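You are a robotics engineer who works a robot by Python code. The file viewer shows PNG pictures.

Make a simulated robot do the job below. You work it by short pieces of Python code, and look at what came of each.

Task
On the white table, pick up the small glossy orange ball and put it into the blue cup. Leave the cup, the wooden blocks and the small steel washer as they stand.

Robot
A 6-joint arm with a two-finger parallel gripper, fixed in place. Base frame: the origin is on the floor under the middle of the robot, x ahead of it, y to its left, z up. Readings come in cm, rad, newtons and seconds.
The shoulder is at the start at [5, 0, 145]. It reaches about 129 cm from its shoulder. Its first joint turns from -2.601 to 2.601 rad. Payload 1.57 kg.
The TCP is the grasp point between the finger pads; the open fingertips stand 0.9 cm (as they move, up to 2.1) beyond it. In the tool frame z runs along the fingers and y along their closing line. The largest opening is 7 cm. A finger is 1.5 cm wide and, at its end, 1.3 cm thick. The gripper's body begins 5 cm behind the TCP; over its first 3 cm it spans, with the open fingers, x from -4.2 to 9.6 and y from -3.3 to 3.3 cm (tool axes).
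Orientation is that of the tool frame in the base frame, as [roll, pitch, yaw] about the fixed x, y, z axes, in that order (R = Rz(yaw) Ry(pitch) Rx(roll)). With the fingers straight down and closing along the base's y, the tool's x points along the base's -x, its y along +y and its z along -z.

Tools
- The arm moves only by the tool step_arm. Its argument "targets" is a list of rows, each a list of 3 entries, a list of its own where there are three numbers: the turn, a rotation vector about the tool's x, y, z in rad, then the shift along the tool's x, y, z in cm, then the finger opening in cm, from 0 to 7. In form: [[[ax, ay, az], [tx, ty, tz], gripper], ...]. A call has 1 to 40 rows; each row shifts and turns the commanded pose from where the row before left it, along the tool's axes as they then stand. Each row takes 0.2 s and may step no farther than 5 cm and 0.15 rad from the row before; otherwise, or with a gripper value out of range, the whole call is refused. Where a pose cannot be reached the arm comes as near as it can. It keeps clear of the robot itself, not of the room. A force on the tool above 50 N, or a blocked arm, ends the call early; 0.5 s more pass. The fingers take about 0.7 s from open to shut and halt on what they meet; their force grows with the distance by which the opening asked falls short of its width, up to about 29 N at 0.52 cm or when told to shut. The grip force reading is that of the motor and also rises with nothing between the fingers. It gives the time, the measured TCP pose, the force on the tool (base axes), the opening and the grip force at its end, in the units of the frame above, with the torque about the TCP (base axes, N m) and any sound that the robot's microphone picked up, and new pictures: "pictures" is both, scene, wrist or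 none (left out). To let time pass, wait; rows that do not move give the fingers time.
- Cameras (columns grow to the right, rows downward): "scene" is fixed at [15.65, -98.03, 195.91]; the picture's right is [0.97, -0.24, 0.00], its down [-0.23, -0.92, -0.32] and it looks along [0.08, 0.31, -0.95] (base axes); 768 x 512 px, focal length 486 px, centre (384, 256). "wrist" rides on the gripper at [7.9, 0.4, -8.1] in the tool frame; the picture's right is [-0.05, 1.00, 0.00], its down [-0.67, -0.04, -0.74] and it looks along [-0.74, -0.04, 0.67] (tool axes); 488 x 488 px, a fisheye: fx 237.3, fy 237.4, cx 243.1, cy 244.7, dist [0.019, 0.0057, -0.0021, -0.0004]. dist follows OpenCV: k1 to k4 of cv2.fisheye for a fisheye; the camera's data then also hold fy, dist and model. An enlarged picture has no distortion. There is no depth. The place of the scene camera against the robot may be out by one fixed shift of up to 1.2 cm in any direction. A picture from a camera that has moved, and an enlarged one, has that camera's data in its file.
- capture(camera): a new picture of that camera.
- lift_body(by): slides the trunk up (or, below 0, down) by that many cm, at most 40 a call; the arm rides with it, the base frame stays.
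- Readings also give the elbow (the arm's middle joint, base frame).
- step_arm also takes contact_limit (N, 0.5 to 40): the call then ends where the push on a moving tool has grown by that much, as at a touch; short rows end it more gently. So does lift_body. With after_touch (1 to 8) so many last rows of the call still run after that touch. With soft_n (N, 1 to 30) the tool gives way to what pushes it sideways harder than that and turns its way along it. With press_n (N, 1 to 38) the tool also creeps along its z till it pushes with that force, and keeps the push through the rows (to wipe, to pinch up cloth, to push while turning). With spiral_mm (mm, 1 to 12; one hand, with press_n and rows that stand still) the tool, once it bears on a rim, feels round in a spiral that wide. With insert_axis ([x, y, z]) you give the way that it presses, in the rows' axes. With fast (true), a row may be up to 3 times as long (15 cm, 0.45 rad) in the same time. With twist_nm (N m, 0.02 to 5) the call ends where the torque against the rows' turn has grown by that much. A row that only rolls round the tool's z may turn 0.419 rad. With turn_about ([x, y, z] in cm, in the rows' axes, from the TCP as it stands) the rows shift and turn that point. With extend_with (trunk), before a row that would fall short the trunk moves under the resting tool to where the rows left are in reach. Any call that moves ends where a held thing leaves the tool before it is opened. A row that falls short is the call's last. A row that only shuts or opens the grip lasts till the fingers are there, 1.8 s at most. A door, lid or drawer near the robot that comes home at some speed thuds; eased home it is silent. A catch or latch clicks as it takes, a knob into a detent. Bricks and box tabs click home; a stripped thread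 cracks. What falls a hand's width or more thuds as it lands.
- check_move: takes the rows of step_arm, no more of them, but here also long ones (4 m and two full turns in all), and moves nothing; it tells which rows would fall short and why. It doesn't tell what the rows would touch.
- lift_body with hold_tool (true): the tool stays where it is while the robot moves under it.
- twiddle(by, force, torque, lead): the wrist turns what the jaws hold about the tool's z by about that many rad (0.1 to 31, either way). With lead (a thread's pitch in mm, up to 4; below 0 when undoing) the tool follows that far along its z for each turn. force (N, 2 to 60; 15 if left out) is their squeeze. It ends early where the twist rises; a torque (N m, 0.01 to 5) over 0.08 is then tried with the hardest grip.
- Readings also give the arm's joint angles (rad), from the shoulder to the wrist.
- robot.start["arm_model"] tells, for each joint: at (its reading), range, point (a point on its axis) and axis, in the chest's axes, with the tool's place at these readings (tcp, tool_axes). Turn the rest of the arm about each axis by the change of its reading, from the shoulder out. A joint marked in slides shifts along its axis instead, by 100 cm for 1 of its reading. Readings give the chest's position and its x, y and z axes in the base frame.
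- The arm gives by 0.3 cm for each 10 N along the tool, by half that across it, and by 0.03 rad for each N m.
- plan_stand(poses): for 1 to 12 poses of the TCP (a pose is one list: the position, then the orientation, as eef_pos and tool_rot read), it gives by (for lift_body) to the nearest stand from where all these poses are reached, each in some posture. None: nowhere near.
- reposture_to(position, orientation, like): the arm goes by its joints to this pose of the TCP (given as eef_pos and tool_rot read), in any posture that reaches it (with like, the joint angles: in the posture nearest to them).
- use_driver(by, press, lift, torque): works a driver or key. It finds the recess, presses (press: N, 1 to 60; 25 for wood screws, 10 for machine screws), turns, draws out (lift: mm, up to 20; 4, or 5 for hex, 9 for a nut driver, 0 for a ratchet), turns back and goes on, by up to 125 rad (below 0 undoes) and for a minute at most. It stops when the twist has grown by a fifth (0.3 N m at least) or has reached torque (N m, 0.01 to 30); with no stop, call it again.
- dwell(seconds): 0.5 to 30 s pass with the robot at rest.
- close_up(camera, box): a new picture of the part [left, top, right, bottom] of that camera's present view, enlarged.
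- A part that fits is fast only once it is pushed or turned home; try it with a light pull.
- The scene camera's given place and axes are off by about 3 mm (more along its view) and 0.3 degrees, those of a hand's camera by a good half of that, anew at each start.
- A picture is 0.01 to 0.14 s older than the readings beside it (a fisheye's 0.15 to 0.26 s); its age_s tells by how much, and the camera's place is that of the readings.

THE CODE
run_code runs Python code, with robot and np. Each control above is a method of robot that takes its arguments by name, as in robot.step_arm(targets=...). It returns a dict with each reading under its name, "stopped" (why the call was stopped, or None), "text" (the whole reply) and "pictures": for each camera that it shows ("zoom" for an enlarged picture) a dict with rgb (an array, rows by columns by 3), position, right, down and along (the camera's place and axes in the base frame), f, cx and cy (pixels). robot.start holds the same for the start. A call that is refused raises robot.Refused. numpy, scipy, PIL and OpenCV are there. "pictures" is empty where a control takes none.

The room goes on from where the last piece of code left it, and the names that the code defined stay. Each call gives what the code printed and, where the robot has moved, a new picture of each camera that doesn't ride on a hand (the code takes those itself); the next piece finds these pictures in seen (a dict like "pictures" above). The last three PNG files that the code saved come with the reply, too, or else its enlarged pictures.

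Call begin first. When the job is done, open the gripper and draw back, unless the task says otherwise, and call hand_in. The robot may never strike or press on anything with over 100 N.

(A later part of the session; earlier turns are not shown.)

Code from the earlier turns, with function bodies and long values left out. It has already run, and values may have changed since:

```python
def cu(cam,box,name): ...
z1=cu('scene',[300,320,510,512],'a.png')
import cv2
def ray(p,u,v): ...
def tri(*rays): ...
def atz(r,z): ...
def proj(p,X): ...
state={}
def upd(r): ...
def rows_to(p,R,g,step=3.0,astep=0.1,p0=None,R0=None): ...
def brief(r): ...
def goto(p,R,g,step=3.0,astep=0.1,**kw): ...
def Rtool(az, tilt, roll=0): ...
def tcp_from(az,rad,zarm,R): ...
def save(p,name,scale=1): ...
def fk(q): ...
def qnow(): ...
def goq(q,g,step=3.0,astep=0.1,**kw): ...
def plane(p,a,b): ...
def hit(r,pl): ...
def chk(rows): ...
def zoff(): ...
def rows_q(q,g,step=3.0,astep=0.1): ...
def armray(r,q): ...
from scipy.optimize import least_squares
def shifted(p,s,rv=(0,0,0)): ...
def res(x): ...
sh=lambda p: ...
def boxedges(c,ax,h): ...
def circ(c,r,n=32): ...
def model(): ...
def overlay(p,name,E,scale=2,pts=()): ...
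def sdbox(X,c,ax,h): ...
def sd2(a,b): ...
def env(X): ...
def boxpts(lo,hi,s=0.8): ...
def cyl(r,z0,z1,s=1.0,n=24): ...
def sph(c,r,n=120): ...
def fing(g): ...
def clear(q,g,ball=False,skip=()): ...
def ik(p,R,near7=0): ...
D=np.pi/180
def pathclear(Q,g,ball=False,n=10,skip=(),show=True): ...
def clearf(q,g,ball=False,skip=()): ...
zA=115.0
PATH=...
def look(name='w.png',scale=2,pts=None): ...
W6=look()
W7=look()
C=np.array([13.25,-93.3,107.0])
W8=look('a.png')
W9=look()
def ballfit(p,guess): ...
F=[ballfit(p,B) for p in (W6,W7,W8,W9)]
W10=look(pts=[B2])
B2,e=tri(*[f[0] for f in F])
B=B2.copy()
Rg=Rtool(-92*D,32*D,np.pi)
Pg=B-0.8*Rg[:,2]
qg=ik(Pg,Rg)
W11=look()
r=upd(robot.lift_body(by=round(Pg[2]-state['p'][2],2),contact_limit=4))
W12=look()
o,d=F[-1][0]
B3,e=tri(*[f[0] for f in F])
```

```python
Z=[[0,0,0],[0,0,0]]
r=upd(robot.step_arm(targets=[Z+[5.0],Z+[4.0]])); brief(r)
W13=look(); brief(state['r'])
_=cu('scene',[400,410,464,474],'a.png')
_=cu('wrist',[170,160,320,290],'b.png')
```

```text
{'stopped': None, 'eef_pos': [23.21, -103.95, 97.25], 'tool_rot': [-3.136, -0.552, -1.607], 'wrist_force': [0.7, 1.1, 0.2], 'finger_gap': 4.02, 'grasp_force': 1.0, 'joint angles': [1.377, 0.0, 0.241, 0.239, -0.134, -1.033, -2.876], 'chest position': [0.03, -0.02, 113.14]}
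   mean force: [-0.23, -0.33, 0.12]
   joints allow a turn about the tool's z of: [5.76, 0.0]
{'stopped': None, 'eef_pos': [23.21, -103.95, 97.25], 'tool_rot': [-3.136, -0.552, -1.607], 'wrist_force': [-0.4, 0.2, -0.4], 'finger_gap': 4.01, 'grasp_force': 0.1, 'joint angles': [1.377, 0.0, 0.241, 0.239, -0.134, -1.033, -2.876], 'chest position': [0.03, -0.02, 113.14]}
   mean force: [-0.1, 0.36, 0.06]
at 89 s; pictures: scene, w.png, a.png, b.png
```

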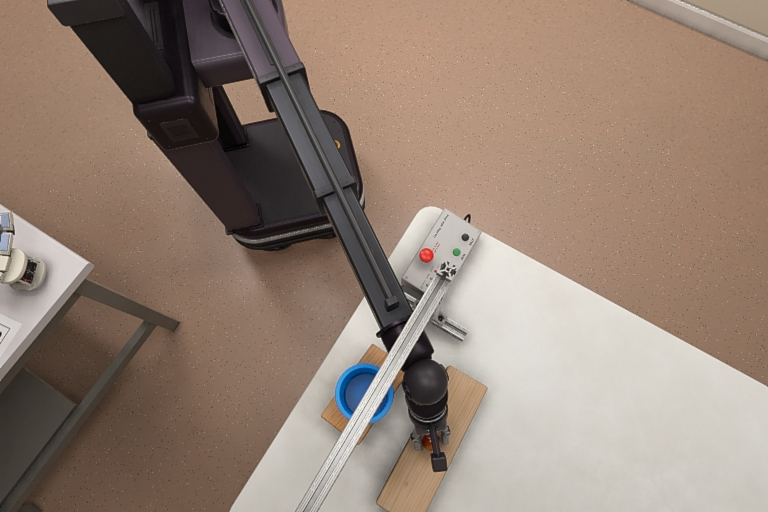

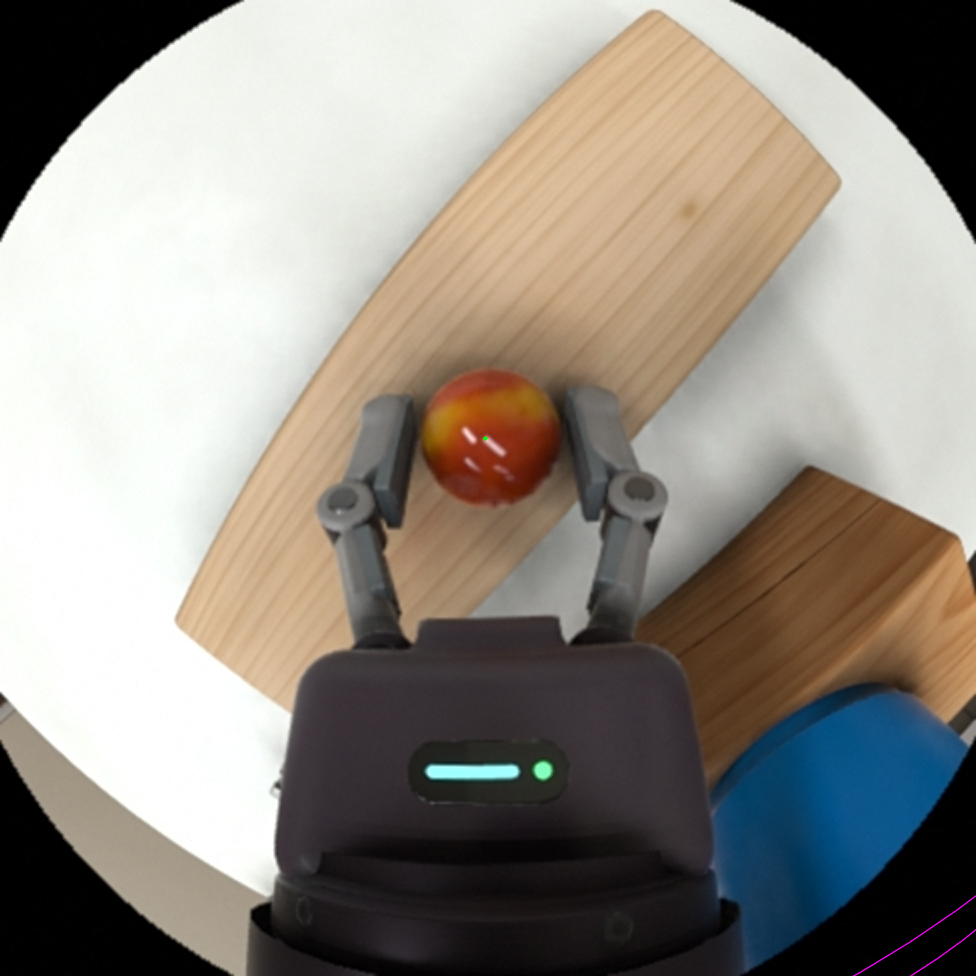

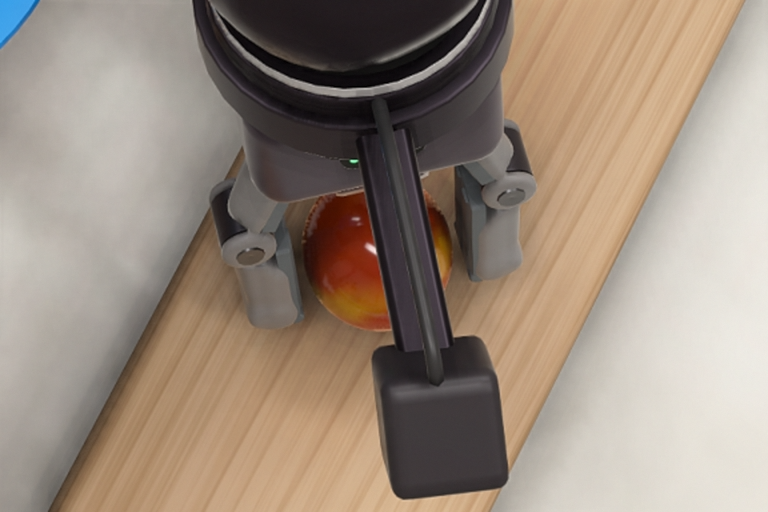

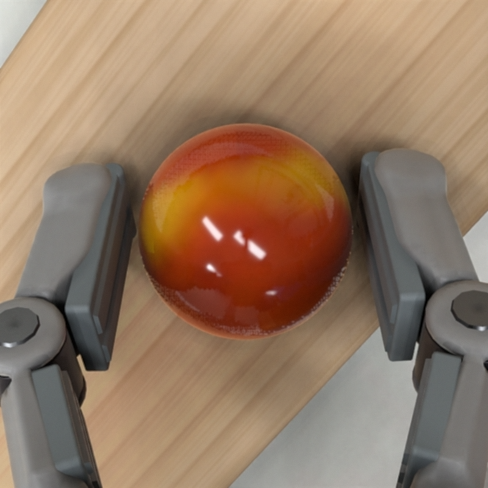

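```python
r=upd(robot.step_arm(targets=[Z+[3.6],Z+[3.1],Z+[3.1],Z+[3.1]])); brief(r)
W14=look('a.png'); brief(state['r'])
```

```text
{'stopped': None, 'eef_pos': [23.22, -103.97, 97.24], 'tool_rot': [-3.134, -0.552, -1.607], 'wrist_force': [-0.3, -0.3, -0.2], 'finger_gap': 3.51, 'grasp_force': 17.7, 'joint angles': [1.377, 0.0, 0.241, 0.239, -0.133, -1.033, -2.876], 'chest position': [0.03, -0.01, 113.15]}
   mean force: [0.39, 0.0, 0.06]
   joints allow a turn about the tool's z of: [5.76, 0.0]
{'stopped': None, 'eef_pos': [23.21, -103.97, 97.24], 'tool_rot': [-3.134, -0.552, -1.607], 'wrist_force': [1.0, 1.0, 1.8], 'finger_gap': 3.51, 'grasp_force': 18.0, 'joint angles': [1.377, 0.0, 0.241, 0.239, -0.133, -1.033, -2.876], 'chest position': [0.03, -0.01, 113.15]}
   mean force: [0.71, 0.05, 0.81]
at 91 s; pictures: scene, a.png
```

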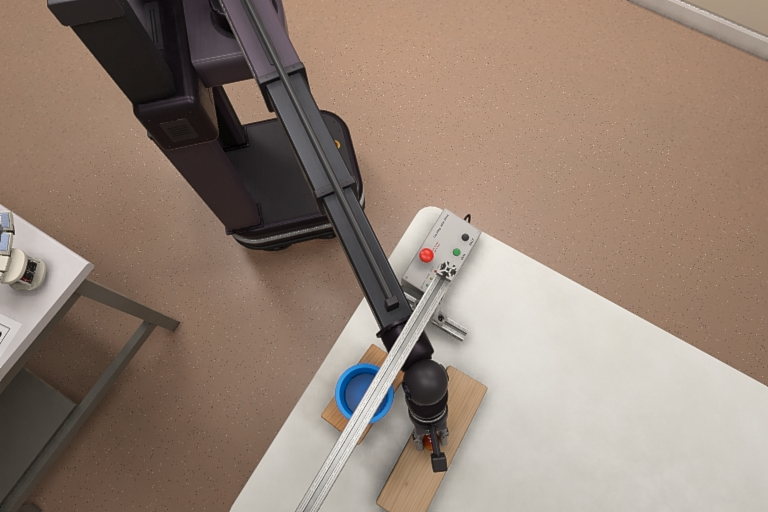

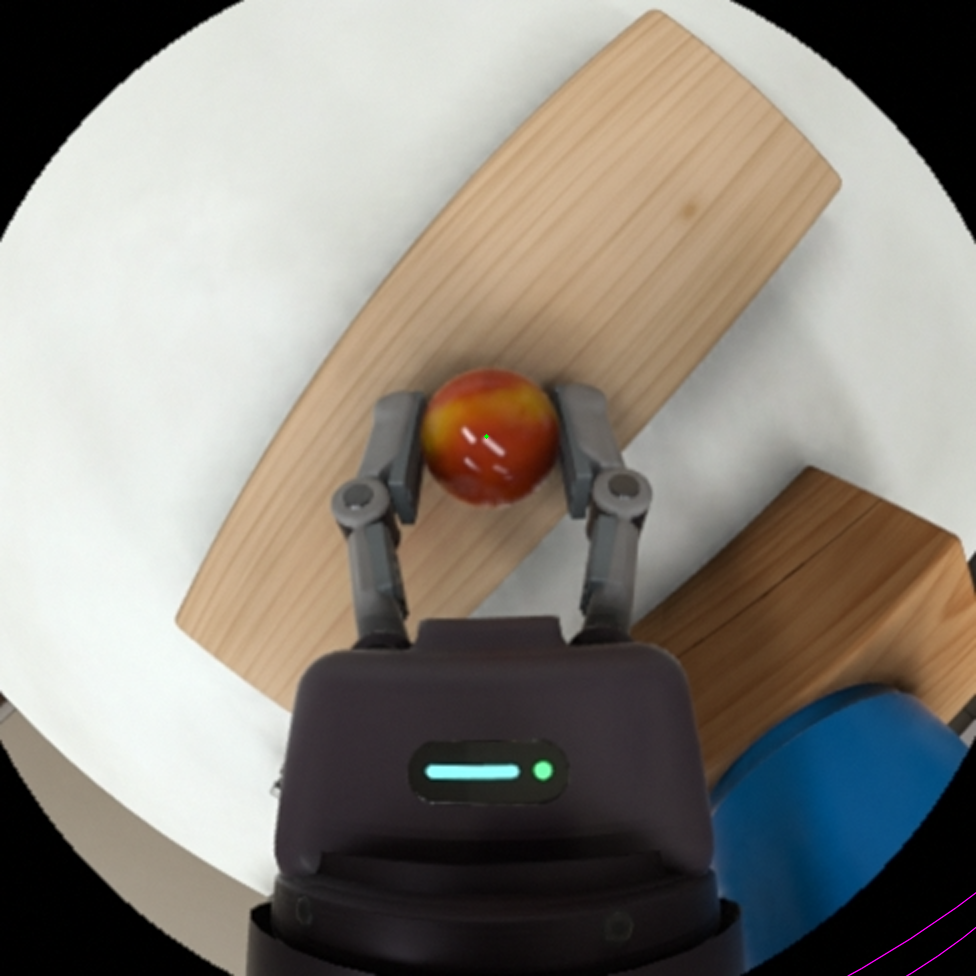

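```python
G=3.1
r=upd(robot.lift_body(by=1.9,contact_limit=6)); brief(r)
W15=look('a.png'); brief(state['r'])
if not r['stopped'] and state['r']['grasp_force']>8:
    r=goq(PATH[5],G,step=1,astep=0.05,contact_limit=5)
    W16=look('b.png',pts=[]); print(qnow())
    _=cu('scene',[400,410,464,474],'c.png')
```

```text
{'stopped': None, 'eef_pos': [23.22, -104.01, 99.09], 'tool_rot': [-3.134, -0.552, -1.607], 'wrist_force': [0.0, -0.3, 0.1], 'finger_gap': 3.51, 'grasp_force': 17.8, 'joint angles': [1.377, 0.0, 0.241, 0.239, -0.133, -1.033, -2.876], 'chest position': [-0.05, 0.02, 114.99]}
{'stopped': None, 'eef_pos': [23.22, -104.01, 99.09], 'tool_rot': [-3.134, -0.552, -1.607], 'wrist_force': [-0.8, -0.3, -0.7], 'finger_gap': 3.51, 'grasp_force': 17.9, 'joint angles': [1.377, 0.0, 0.241, 0.239, -0.133, -1.033, -2.876], 'chest position': [-0.05, 0.02, 114.99]}
   mean force: [0.43, 0.49, -0.51]
{'stopped': None, 'eef_pos': [25.02, -106.08, 101.68], 'tool_rot': [-2.98, -0.765, -1.699], 'wrist_force': [0.8, 0.3, -1.2], 'finger_gap': 3.51, 'grasp_force': 18.2, 'joint angles': [1.372, 0.0, 0.236, 0.234, -0.091, -0.798, -2.843], 'chest position': [-0.05, 0.01, 114.99]}
   joints allow a turn about the tool's z of: [5.76, -0.175]
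[  1.37  94.97 114.99  -0.09  -0.8   -2.85]
at 96 s; pictures: scene, a.png, b.png, c.png
```

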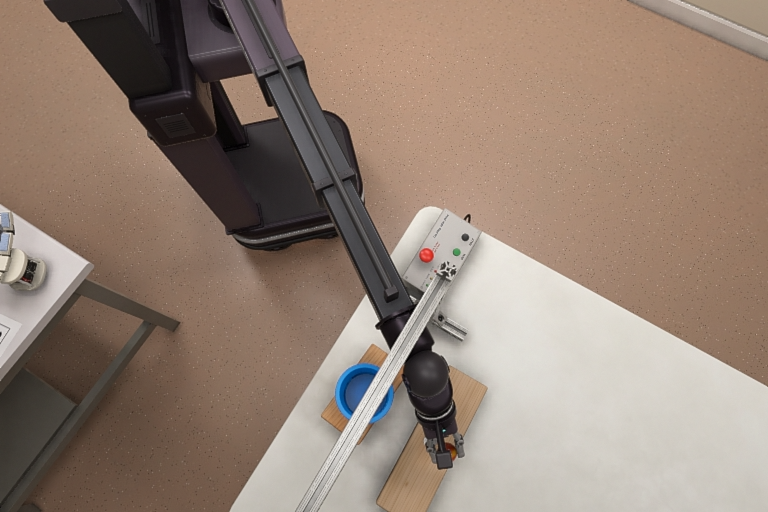

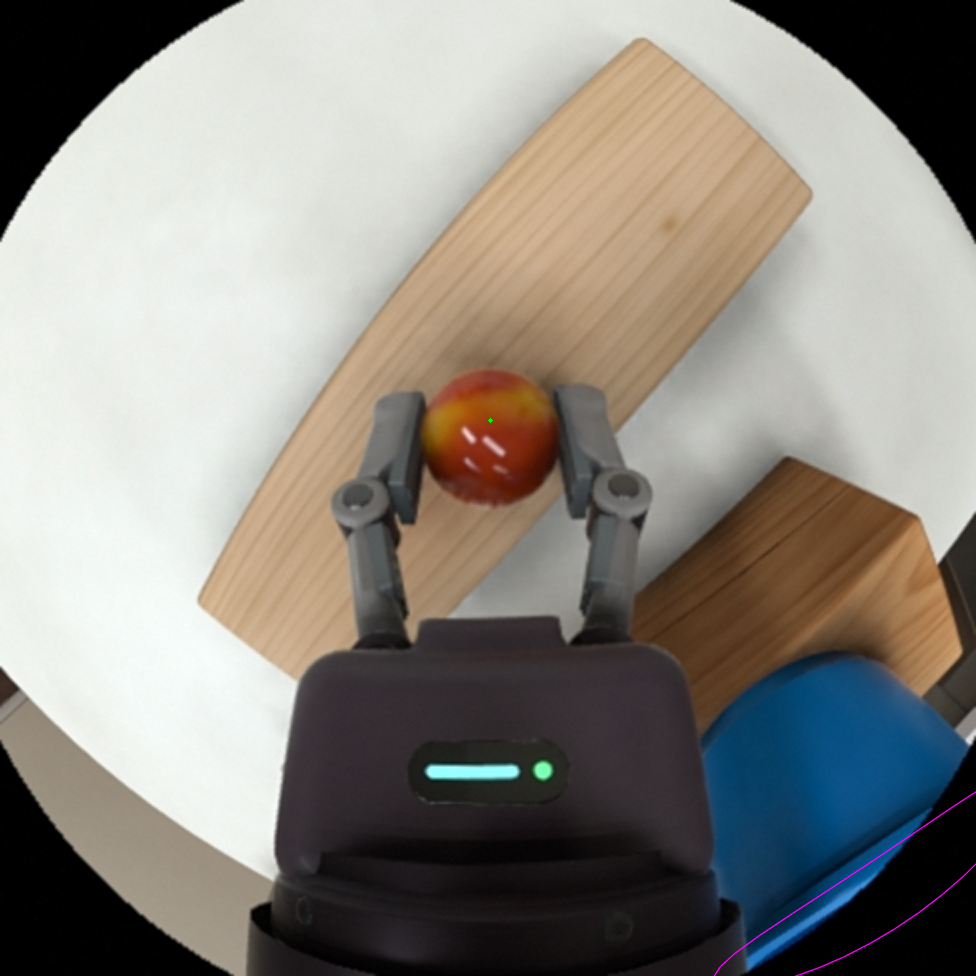

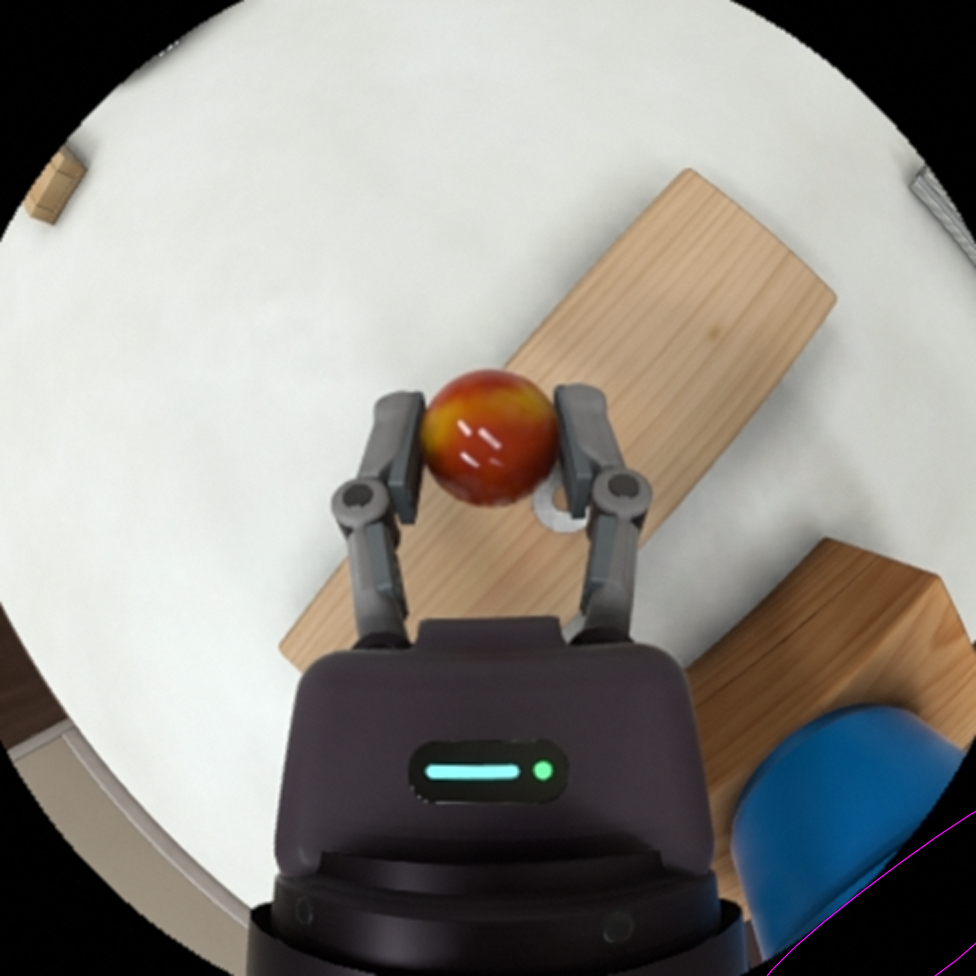

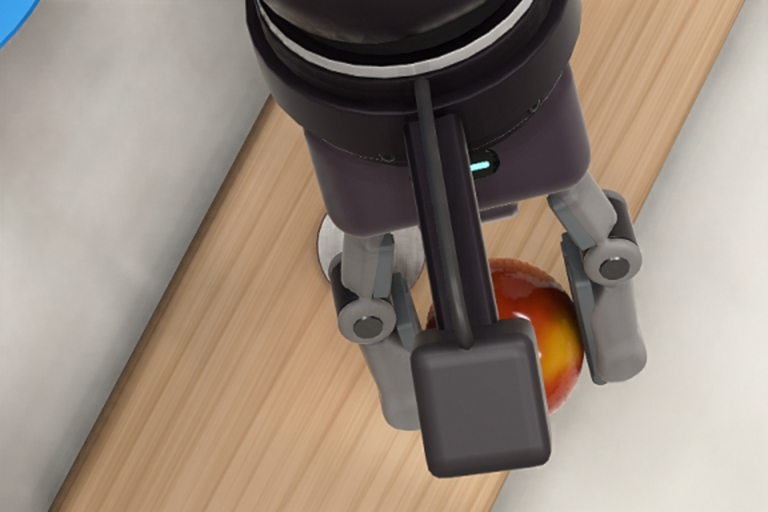

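```python
for q in (PATH[4],PATH[3],PATH[2],PATH[1],[1.385,58,zA,0,-0.49,-2.85]):
    r=goq(q,G,step=2,contact_limit=5)
    if r is None or r['stopped']: break
W17=look(pts=[])
def fing(g):
    o=[]
    for s in (1,-1):
        P=np.vstack([boxpts((-0.75,g/2,-2),(0.75,g/2+1.35,2.0 if g<6.5 else 1.2),0.6),sph((0,g/2+1,-2.1-g*0.03),1.0,40)]+[sph((0,(g/2+1)*t+1.9*(1-t),(-2.1-g*.03)*t-5.5*(1-t)),0.9,20) for t in (0.3,0.6)])
        o.append(P*[1,s,1])
    return np.vstack(o)
def qball(b,az,th,roll):
    R=Rtool(az*D,th*D,roll*D); return ik(np.array(b)-0.87*R[:,2],R)
out=[]
for zb in (104.5,103.5,102.7):
  res_=[]
  for th in (10,14,18,22,26,30):
    for az in (-45,-60,-75):
      for roll in (0,-45,-90,45,90):
        for off in (0,0.5):
            a=np.array([np.cos(az*D),np.sin(az*D),0])
            q=qball(np.array([C[0],C[1],zb])+off*a,az,th,roll)
            c=clear(q,4.1,skip=[('ball','cup')]); res_.append((c[0][0],th,az,roll,off,c[:3]))
  res_.sort(reverse=True); print(zb); [print('  ',x) for x in res_[:6]]
```

```text
{'stopped': None, 'eef_pos': [27.56, -105.63, 105.39], 'tool_rot': [-2.445, -0.833, -2.1], 'wrist_force': [-0.7, -0.2, -0.5], 'finger_gap': 3.51, 'grasp_force': 17.9, 'joint angles': [1.381, 0.0, 0.222, 0.22, 0.206, -0.555, -2.855], 'chest position': [-0.04, -0.06, 115.12]}
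   joints allow a turn about the tool's z of: [5.76, -0.175]
{'stopped': None, 'eef_pos': [26.47, -98.02, 106.49], 'tool_rot': [-2.291, -0.799, -2.229], 'wrist_force': [0.0, -0.1, -0.1], 'finger_gap': 3.51, 'grasp_force': 17.9, 'joint angles': [1.381, 0.0, 0.18, 0.178, 0.305, -0.503, -2.854], 'chest position': [-0.04, -0.06, 115.13]}
   joints allow a turn about the tool's z of: [5.76, -0.175]
{'stopped': None, 'eef_pos': [23.94, -90.51, 106.43], 'tool_rot': [-2.385, -0.878, -2.164], 'wrist_force': [0.8, -0.4, -1.9], 'finger_gap': 3.51, 'grasp_force': 17.2, 'joint angles': [1.382, 0.0, 0.141, 0.14, 0.199, -0.492, -2.85], 'chest position': [0.02, -0.01, 114.96]}
   joints allow a turn about the tool's z of: [5.76, -0.175]
{'stopped': None, 'eef_pos': [21.54, -82.8, 106.21], 'tool_rot': [-2.646, -1.006, -1.949], 'wrist_force': [-0.8, -0.1, -1.0], 'finger_gap': 3.51, 'grasp_force': 18.0, 'joint angles': [1.372, 0.0, 0.101, 0.099, -0.014, -0.49, -2.833], 'chest position': [0.02, -0.01, 114.97]}
   joints allow a turn about the tool's z of: [5.76, -0.175]
{'stopped': None, 'eef_pos': [18.58, -73.3, 106.34], 'tool_rot': [-2.648, -1.006, -1.949], 'wrist_force': [-0.5, -0.1, -0.3], 'finger_gap': 3.51, 'grasp_force': 17.5, 'joint angles': [1.388, 0.0, 0.051, 0.049, 0.016, -0.492, -2.868], 'chest position': [0.02, -0.01, 114.97]}
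   joints allow a turn about the tool's z of: [5.76, -0.175]
104.5
   (0.1, 18, -45, 0, 0.5, [(0.1, 'fing', 'cup'), (1.3, 'shell', 'rail'), (2.1, 'palm', 'cup')])
   (0.1, 18, -60, 0, 0.5, [(0.1, 'fing', 'cup'), (1.2, 'shell', 'rail'), (1.9, 'wrist', 'rail')])
   (0.1, 18, -75, 0, 0.5, [(0.1, 'fing', 'cup'), (0.7, 'shell', 'rail'), (1.4, 'wrist', 'rail')])
   (0.1, 14, -45, 0, 0.5, [(0.1, 'fing', 'cup'), (0.2, 'shell', 'rail'), (0.8, 'wrist', 'rail')])
   (0.1, 14, -45, 0, 0, [(0.1, 'fing', 'cup'), (0.7, 'shell', 'rail'), (1.3, 'wrist', 'rail')])
   (0.1, 14, -60, 0, 0, [(0.1, 'fing', 'cup'), (0.5, 'shell', 'rail'), (1.2, 'wrist', 'rail')])
103.5
   (-0.2, 18, -45, 0, 0.5, [(-0.2, 'fing', 'cup'), (1.1, 'palm', 'cup'), (1.6, 'shell', 'rail')])
   (-0.2, 18, -60, 0, 0.5, [(-0.2, 'fing', 'cup'), (1.1, 'palm', 'cup'), (1.5, 'shell', 'rail')])
   (-0.2, 18, -75, 0, 0.5, [(-0.2, 'fing', 'cup'), (1.0, 'shell', 'rail'), (1.1, 'palm', 'cup')])
   (-0.2, 14, -45, 0, 0.5, [(-0.2, 'fing', 'cup'), (0.4, 'shell', 'rail'), (0.8, 'wrist', 'rail')])
   (-0.2, 14, -45, 0, 0, [(-0.2, 'fing', 'cup'), (0.9, 'shell', 'rail'), (1.3, 'wrist', 'rail')])
   (-0.2, 14, -60, 0, 0.5, [(-0.2, 'fing', 'cup'), (0.3, 'shell', 'rail'), (0.7, 'wrist', 'rail')])
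102.7
   (-0.2, 18, -45, 0, 0.5, [(-0.2, 'fing', 'cup'), (0.3, 'palm', 'cup'), (1.1, 'fing', 'tall')])
   (-0.2, 18, -60, 0, 0.5, [(-0.2, 'fing', 'cup'), (0.3, 'palm', 'cup'), (1.1, 'fing', 'tall')])
   (-0.2, 18, -75, 0, 0.5, [(-0.2, 'fing', 'cup'), (0.3, 'palm', 'cup'), (1.1, 'fing', 'tall')])
   (-0.2, 14, -45, 0, 0.5, [(-0.2, 'fing', 'cup'), (0.6, 'palm', 'cup'), (0.6, 'shell', 'rail')])
   (-0.2, 14, -60, 0, 0.5, [(-0.2, 'fing', 'cup'), (0.5, 'shell', 'rail'), (0.6, 'palm', 'cup')])
   (-0.2, 14, -75, 0, 0.5, [(-0.2, 'fing', 'cup'), (0.1, 'shell', 'rail'), (0.3, 'wrist', 'rail')])
at 114 s; pictures: scene, w.png
```

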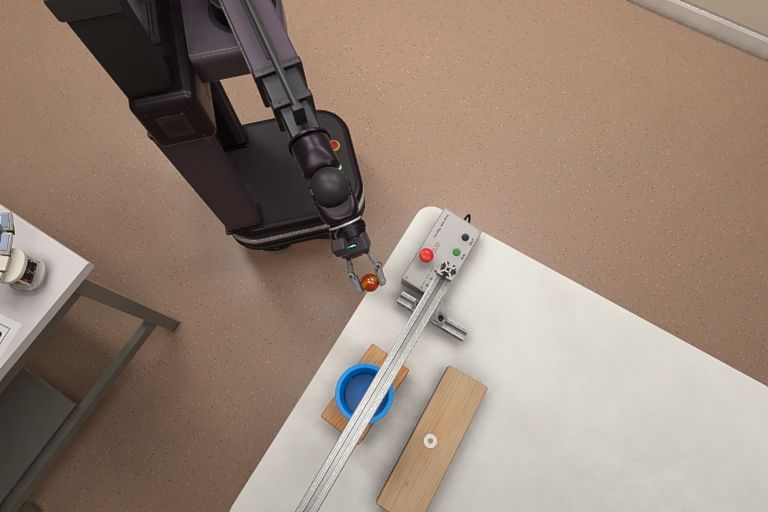

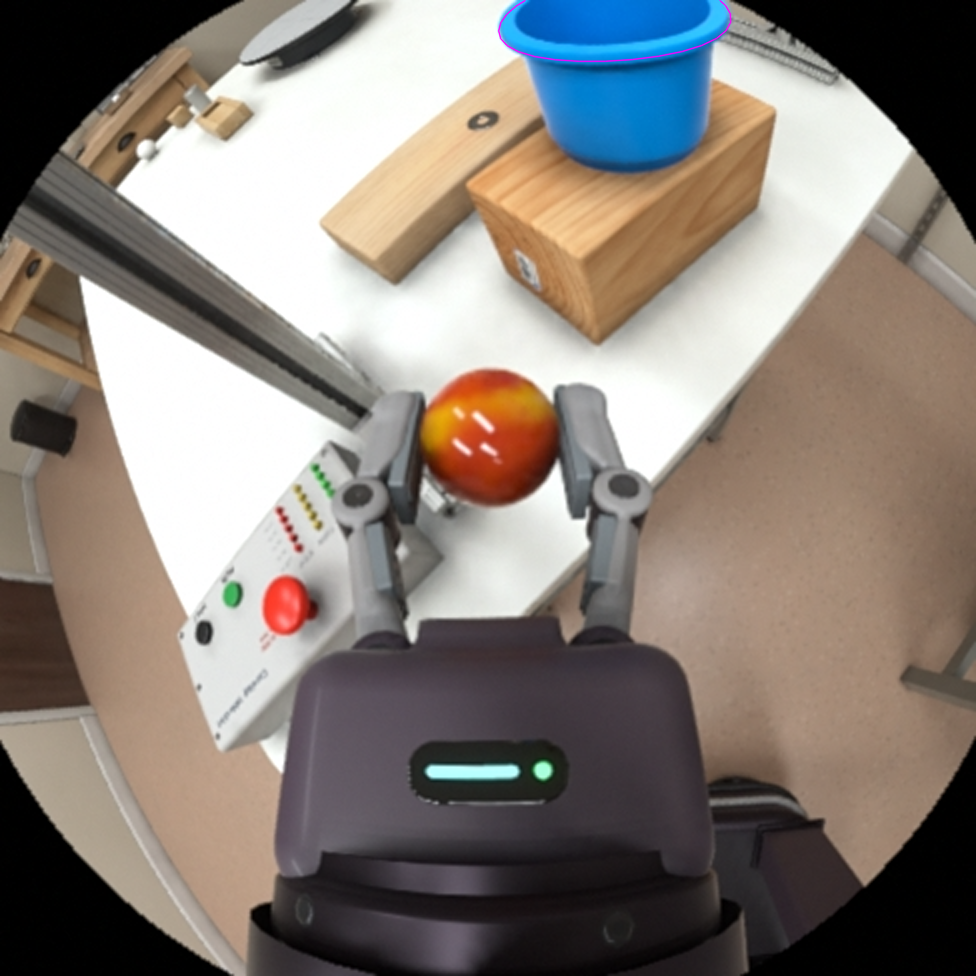

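```python
def circres(p,px,c,r):
    return [np.linalg.norm(atz(ray(p,*x),c[2])[:2]-c[:2])-r for x in px]
obs7_in=np.array([(740,250),(757,190),(800,152),(865,133),(750,310),(790,378),(850,435),(920,470),(965,478)])/2-0.25
obs7_out=np.array([(704,255),(720,185),(780,130),(850,113),(725,345),(800,455),(900,512),(960,522)])/2-0.25
obs7_fl=np.array([(850,277),(790,300),(920,300),(965,360),(972,410),(765,335)])/2-0.25
obs6_in=np.array([(565,45),(600,72),(680,90),(750,83),(785,58),(750,20),(680,5),(600,15)])/2-0.25
obs6_out=np.array([(546,45),(805,62),(600,3)])/2-0.25
s_in=[(212,195),(230,148),(275,129),(228,240),(310,138),(340,205),(325,243)]
s_out=[(198,196),(220,139),(275,115),(221,254),(354,200),(330,254)]
s_fl=[(225,197),(240,160),(277,144),(238,230),(300,148)]
def f(x):
    c=x[:3];cf=np.array([x[0],x[1],x[5]]);zs=shifted(sh(z1),[x[7],x[8],0])
    return np.array(circres(W7,obs7_in,c,x[3])+circres(W7,obs7_out,c-[0,0,0.2],x[4])+list(0.5*np.array(circres(W6,obs6_in,c,x[3])))+circres(zs,s_in,c,x[3])+circres(zs,s_out,c,x[4])+circres(W7,obs7_fl,cf,x[6])+circres(zs,s_fl,cf,x[6])+[0.1*x[7],0.1*x[8]])
s=least_squares(f,[13.25,-93.3,107,4.15,5.1,100.4,3.6,0,0],loss='soft_l1',f_scale=0.1);print(s.x,f(s.x))
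cupx=s.x
overlay(W7,'a.png',circ(cupx[:3],cupx[3])+circ([*cupx[:2],cupx[5]],cupx[6]),2)
overlay(W6,'b.png',circ(cupx[:3],cupx[3])+circ([*cupx[:2],cupx[5]],cupx[6]),2)
```

```text
[ 13.25 -93.29 107.21   4.23   5.11 101.15   3.73  -0.09  -0.41] [ 0.05  0.03 -0.05 -0.03  0.07  0.04  0.04  0.02  0.02 -0.02  0.09  0.13
  0.13 -0.07  0.02 -0.05 -0.08 -0.02 -0.14 -0.02 -0.02  0.06  0.   -0.23
 -0.15 -0.04  0.03 -0.06 -0.04 -0.03 -0.02  0.17 -0.01  0.04 -0.04 -0.01
 -0.03 -0.01 -0.06 -0.06 -0.01  0.04  0.06  0.    0.06  0.1  -0.01 -0.21
 -0.01 -0.01 -0.04]
at 114 s; pictures: a.png, b.png
```

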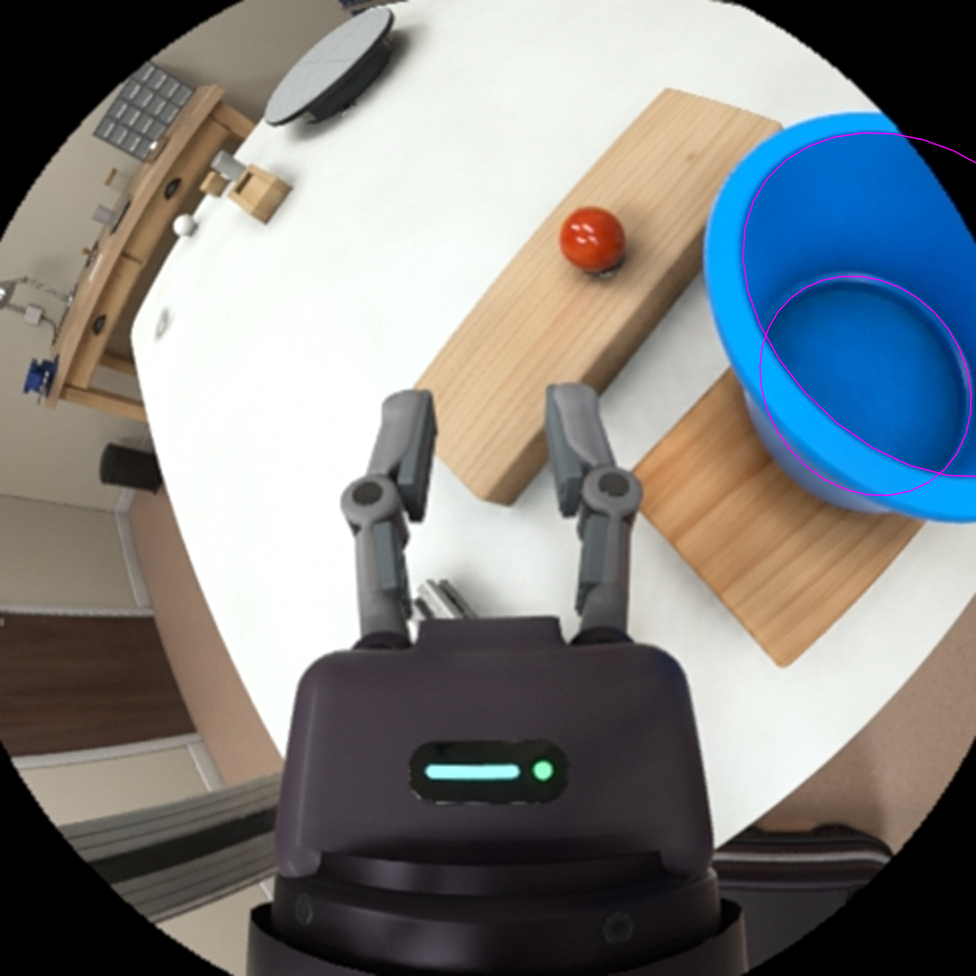

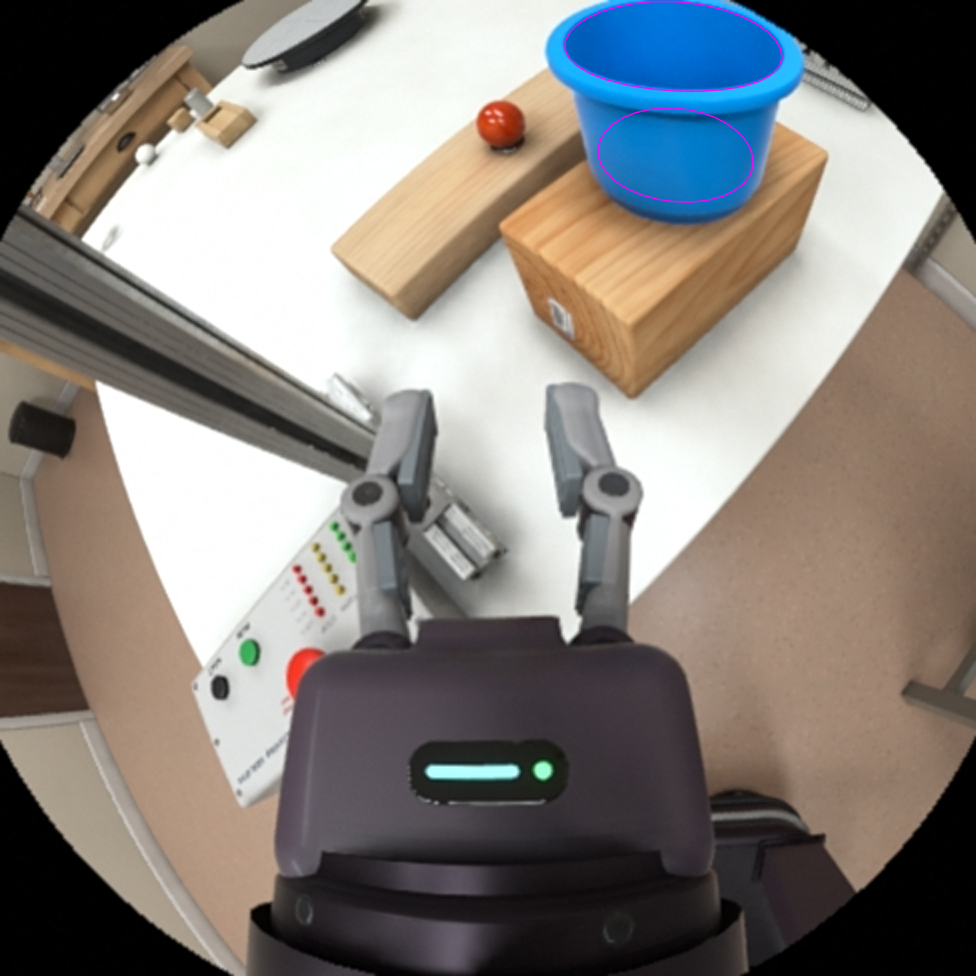

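```python
C=np.array([13.25,-93.29,107.1])
_env=env
def env(X):
    d=_env(X); rr=np.hypot(X[:,0]-C[0],X[:,1]-C[1]); ri=3.73+(np.clip(X[:,2],100,107.1)-101.1)*0.47/6
    d['cup']=np.minimum(np.minimum(sd2(np.abs(rr-4.66)-0.46,np.abs(X[:,2]-106.7)-0.45),sd2(np.abs(rr-ri-0.2)-0.2,np.abs(X[:,2]-103.5)-3.5)),sd2(rr-4.1,np.abs(X[:,2]-100.5)-0.5))
    return d
def fing(g):
    o=[]
    for s in (1,-1):
        P=np.vstack([boxpts((-0.75,g/2,-2),(0.75,g/2+1.3,1.9),0.5),cyl(0.7,-0.85,0.85,0.6,16)[:,[2,0,1]]+[0,g/2+1,-2.15]]+[sph((0,(g/2+1)*t+2.0*(1-t),(-2.15)*t-5.5*(1-t)),0.7,20) for t in (0.3,0.6)])
        o.append(P*[1,s,1])
    return np.vstack(o)
AZ=-55
a=np.array([np.cos(AZ*D),np.sin(AZ*D),0])
for zb,th,off in [(110.3,32,0),(110.3,30,0),(110.3,28,0),(108,28,0),(107,24,0.2),(105.5,24,0.3),(105,20,0.4),(103.7,20,0.4),(103.7,20,0.7),(103.7,22,0.6),(103.3,20,0.6)]:
    q=qball(np.array([C[0],C[1],zb])+off*a,AZ,th,0); print(zb,th,off,q,clear(q,3.5,True)[:3],clear(q,3.95)[0])
```

```text
110.3 32 0 [  1.54  84.86 126.79   0.33  -1.11  -0.66] [(1.8, 'palm', 'rail'), (2.2, 'fing', 'cup'), (2.4, 'shell', 'rail')] (1.8, 'palm', 'rail')
110.3 30 0 [  1.54  85.35 127.14   0.31  -1.14  -0.65] [(1.5, 'palm', 'rail'), (2.0, 'shell', 'rail'), (2.2, 'fing', 'cup')] (1.5, 'palm', 'rail')
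110.3 28 0 [  1.54  85.84 127.47   0.28  -1.17  -0.63] [(1.2, 'palm', 'rail'), (1.7, 'shell', 'rail'), (2.2, 'fing', 'cup')] (1.2, 'palm', 'rail')
108 28 0 [  1.54  85.84 125.17   0.28  -1.17  -0.63] [(1.0, 'fing', 'cup'), (2.3, 'ball', 'cup'), (2.7, 'palm', 'rail')] (0.8, 'fing', 'cup')
107 24 0.2 [  1.53  87.04 124.77   0.23  -1.22  -0.61] [(0.8, 'fing', 'cup'), (2.2, 'shell', 'rail'), (2.3, 'ball', 'cup')] (0.6, 'fing', 'cup')
105.5 24 0.3 [  1.53  87.12 123.27   0.23  -1.22  -0.61] [(0.7, 'fing', 'cup'), (2.2, 'ball', 'cup'), (2.7, 'palm', 'cup')] (0.5, 'fing', 'cup')
105 20 0.4 [  1.52  88.27 123.28   0.19  -1.28  -0.59] [(0.6, 'fing', 'cup'), (1.7, 'shell', 'rail'), (2.0, 'ball', 'cup')] (0.4, 'fing', 'cup')
103.7 20 0.4 [  1.52  88.27 121.98   0.19  -1.28  -0.59] [(0.4, 'fing', 'cup'), (1.2, 'palm', 'cup'), (1.4, 'ball', 'cup')] (0.2, 'fing', 'cup')
103.7 20 0.7 [  1.52  88.53 121.98   0.19  -1.28  -0.58] [(0.4, 'fing', 'cup'), (1.2, 'palm', 'cup'), (1.4, 'ball', 'cup')] (0.2, 'fing', 'cup')
103.7 22 0.6 [  1.52  87.91 121.73   0.21  -1.25  -0.59] [(0.4, 'fing', 'cup'), (1.1, 'palm', 'cup'), (1.4, 'ball', 'cup')] (0.2, 'fing', 'cup')
103.3 20 0.6 [  1.52  88.44 121.58   0.19  -1.28  -0.58] [(0.4, 'fing', 'cup'), (0.8, 'palm', 'cup'), (1.0, 'ball', 'cup')] (0.2, 'fing', 'cup')
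at 114 s; pictures: none, as the robot has not moved
```

```python
q1_=qball([C[0],C[1],110.2],AZ,34,0); print(q1_,clear(q1_,3.5,True)[:3])
qa0=qnow(); qa1=qa0.copy(); qa1[2]=q1_[2]; qa2=q1_.copy(); qa2[1]=58; qa3=q1_.copy(); qa3[1]=76
w=pathclear([qa0,qa1,qa2,qa3,q1_],3.5,True)
if w>1.5:
    r=upd(robot.lift_body(by=round(q1_[2]-qnow()[2],2))); brief(r)
    r=goq(qa2,G,step=1.5,astep=0.07)
    r=goq(qa3,G,step=2,contact_limit=5)
    W18=look(pts=[C]); print(qnow())
```

```text
[  1.55  84.39 126.32   0.36  -1.09  -0.68] [(2.1, 'fing', 'cup'), (2.2, 'palm', 'rail'), (2.8, 'shell', 'rail')]
  -> [  1.39  57.97 126.32   0.02  -0.49  -2.87] [ 18.61 -73.1  117.55] ((7.6, 'fing', 'gusset'), np.float64(1.0))
  -> [  1.55  58.   126.32   0.36  -1.09  -0.68] [ 12.33 -66.51 110.92] ((7.6, 'fing', 'gusset'), np.float64(0.0))
  -> [  1.55  76.   126.32   0.36  -1.09  -0.68] [ 12.77 -84.51 110.92] ((2.6, 'fing', 'cup'), np.float64(1.0))
  -> [  1.55  84.39 126.32   0.36  -1.09  -0.68] [ 12.97 -92.89 110.92] ((1.7, 'ball', 'cup'), np.float64(0.44))
{'stopped': None, 'eef_pos': [18.68, -73.15, 117.55], 'tool_rot': [-2.65, -1.003, -1.945], 'wrist_force': [0.1, 0.7, -0.5], 'finger_gap': 3.51, 'grasp_force': 18.0, 'joint angles': [1.388, 0.0, 0.051, 0.049, 0.016, -0.492, -2.866], 'chest position': [-0.01, -0.06, 126.35]}
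{'stopped': None, 'eef_pos': [12.36, -66.67, 110.96], 'tool_rot': [-3.138, 0.591, 2.181], 'wrist_force': [-0.2, -0.8, 0.4], 'finger_gap': 3.51, 'grasp_force': 18.0, 'joint angles': [1.545, 0.0, 0.052, 0.049, 0.353, -1.086, -0.674], 'chest position': [-0.0, -0.05, 126.4]}
   joints allow a turn about the tool's z of: [3.665, -2.269]
{'stopped': None, 'eef_pos': [12.76, -84.62, 110.95], 'tool_rot': [3.139, 0.599, 2.181], 'wrist_force': [-0.4, 0.2, -0.9], 'finger_gap': 3.51, 'grasp_force': 18.2, 'joint angles': [1.546, 0.0, 0.141, 0.14, 0.363, -1.084, -0.677], 'chest position': [-0.0, -0.06, 126.31]}
   joints allow a turn about the tool's z of: [3.665, -2.269]
[  1.55  76.07 126.31   0.36  -1.08  -0.68]
at 132 s; pictures: scene, w.png
```

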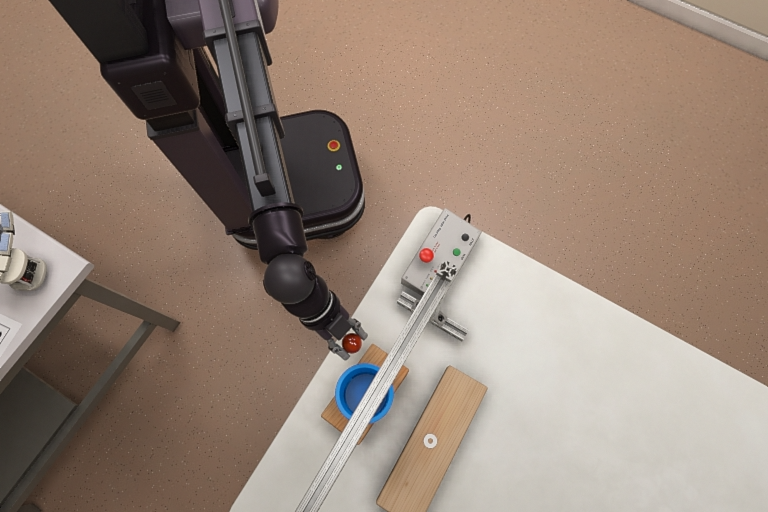

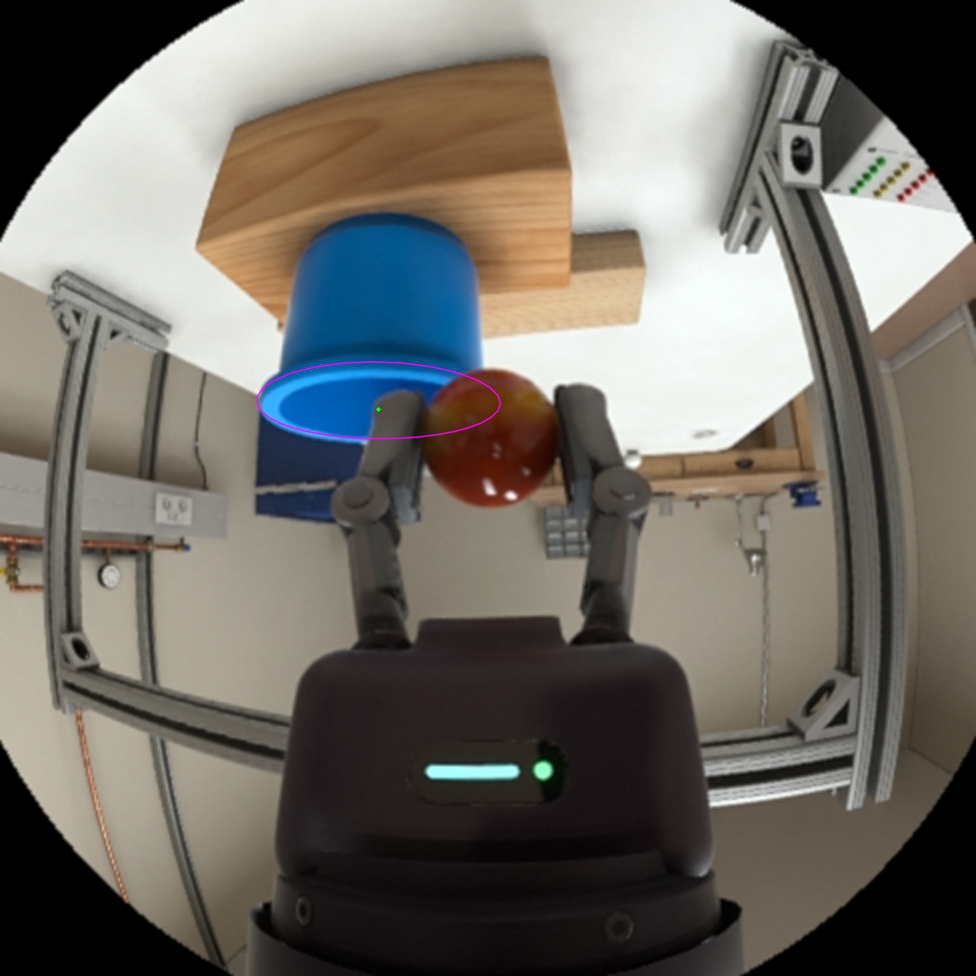

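```python
r=goq(q1_,G,step=1.5,contact_limit=4)
W19=look(pts=[C]); print(qnow(),clear(qnow(),3.5,True)[:3]); print('ball',state['p']+0.87*state['R'][:,2])
zc=cu('scene',[310,340,420,440],'a.png')
zw=cu('wrist',[130,130,360,300],'b.png'); overlay(zw,'b.png',circ(C,5.1)+circ(C,4.2),2)
```

```text
{'stopped': None, 'eef_pos': [12.74, -92.72, 110.95], 'tool_rot': [-3.138, 0.59, 2.184], 'wrist_force': [-0.4, 0.0, -1.4], 'finger_gap': 3.51, 'grasp_force': 17.6, 'joint angles': [1.548, 0.0, 0.182, 0.182, 0.353, -1.089, -0.677], 'chest position': [-0.1, 0.02, 126.39]}
   joints allow a turn about the tool's z of: [3.665, -2.269]
[  1.55  84.37 126.39   0.35  -1.09  -0.68] [(2.1, 'fing', 'cup'), (2.3, 'palm', 'rail'), (2.9, 'shell', 'rail')]
ball [ 13.02 -93.12 110.23]
at 137 s; pictures: scene, w.png, a.png, b.png
```

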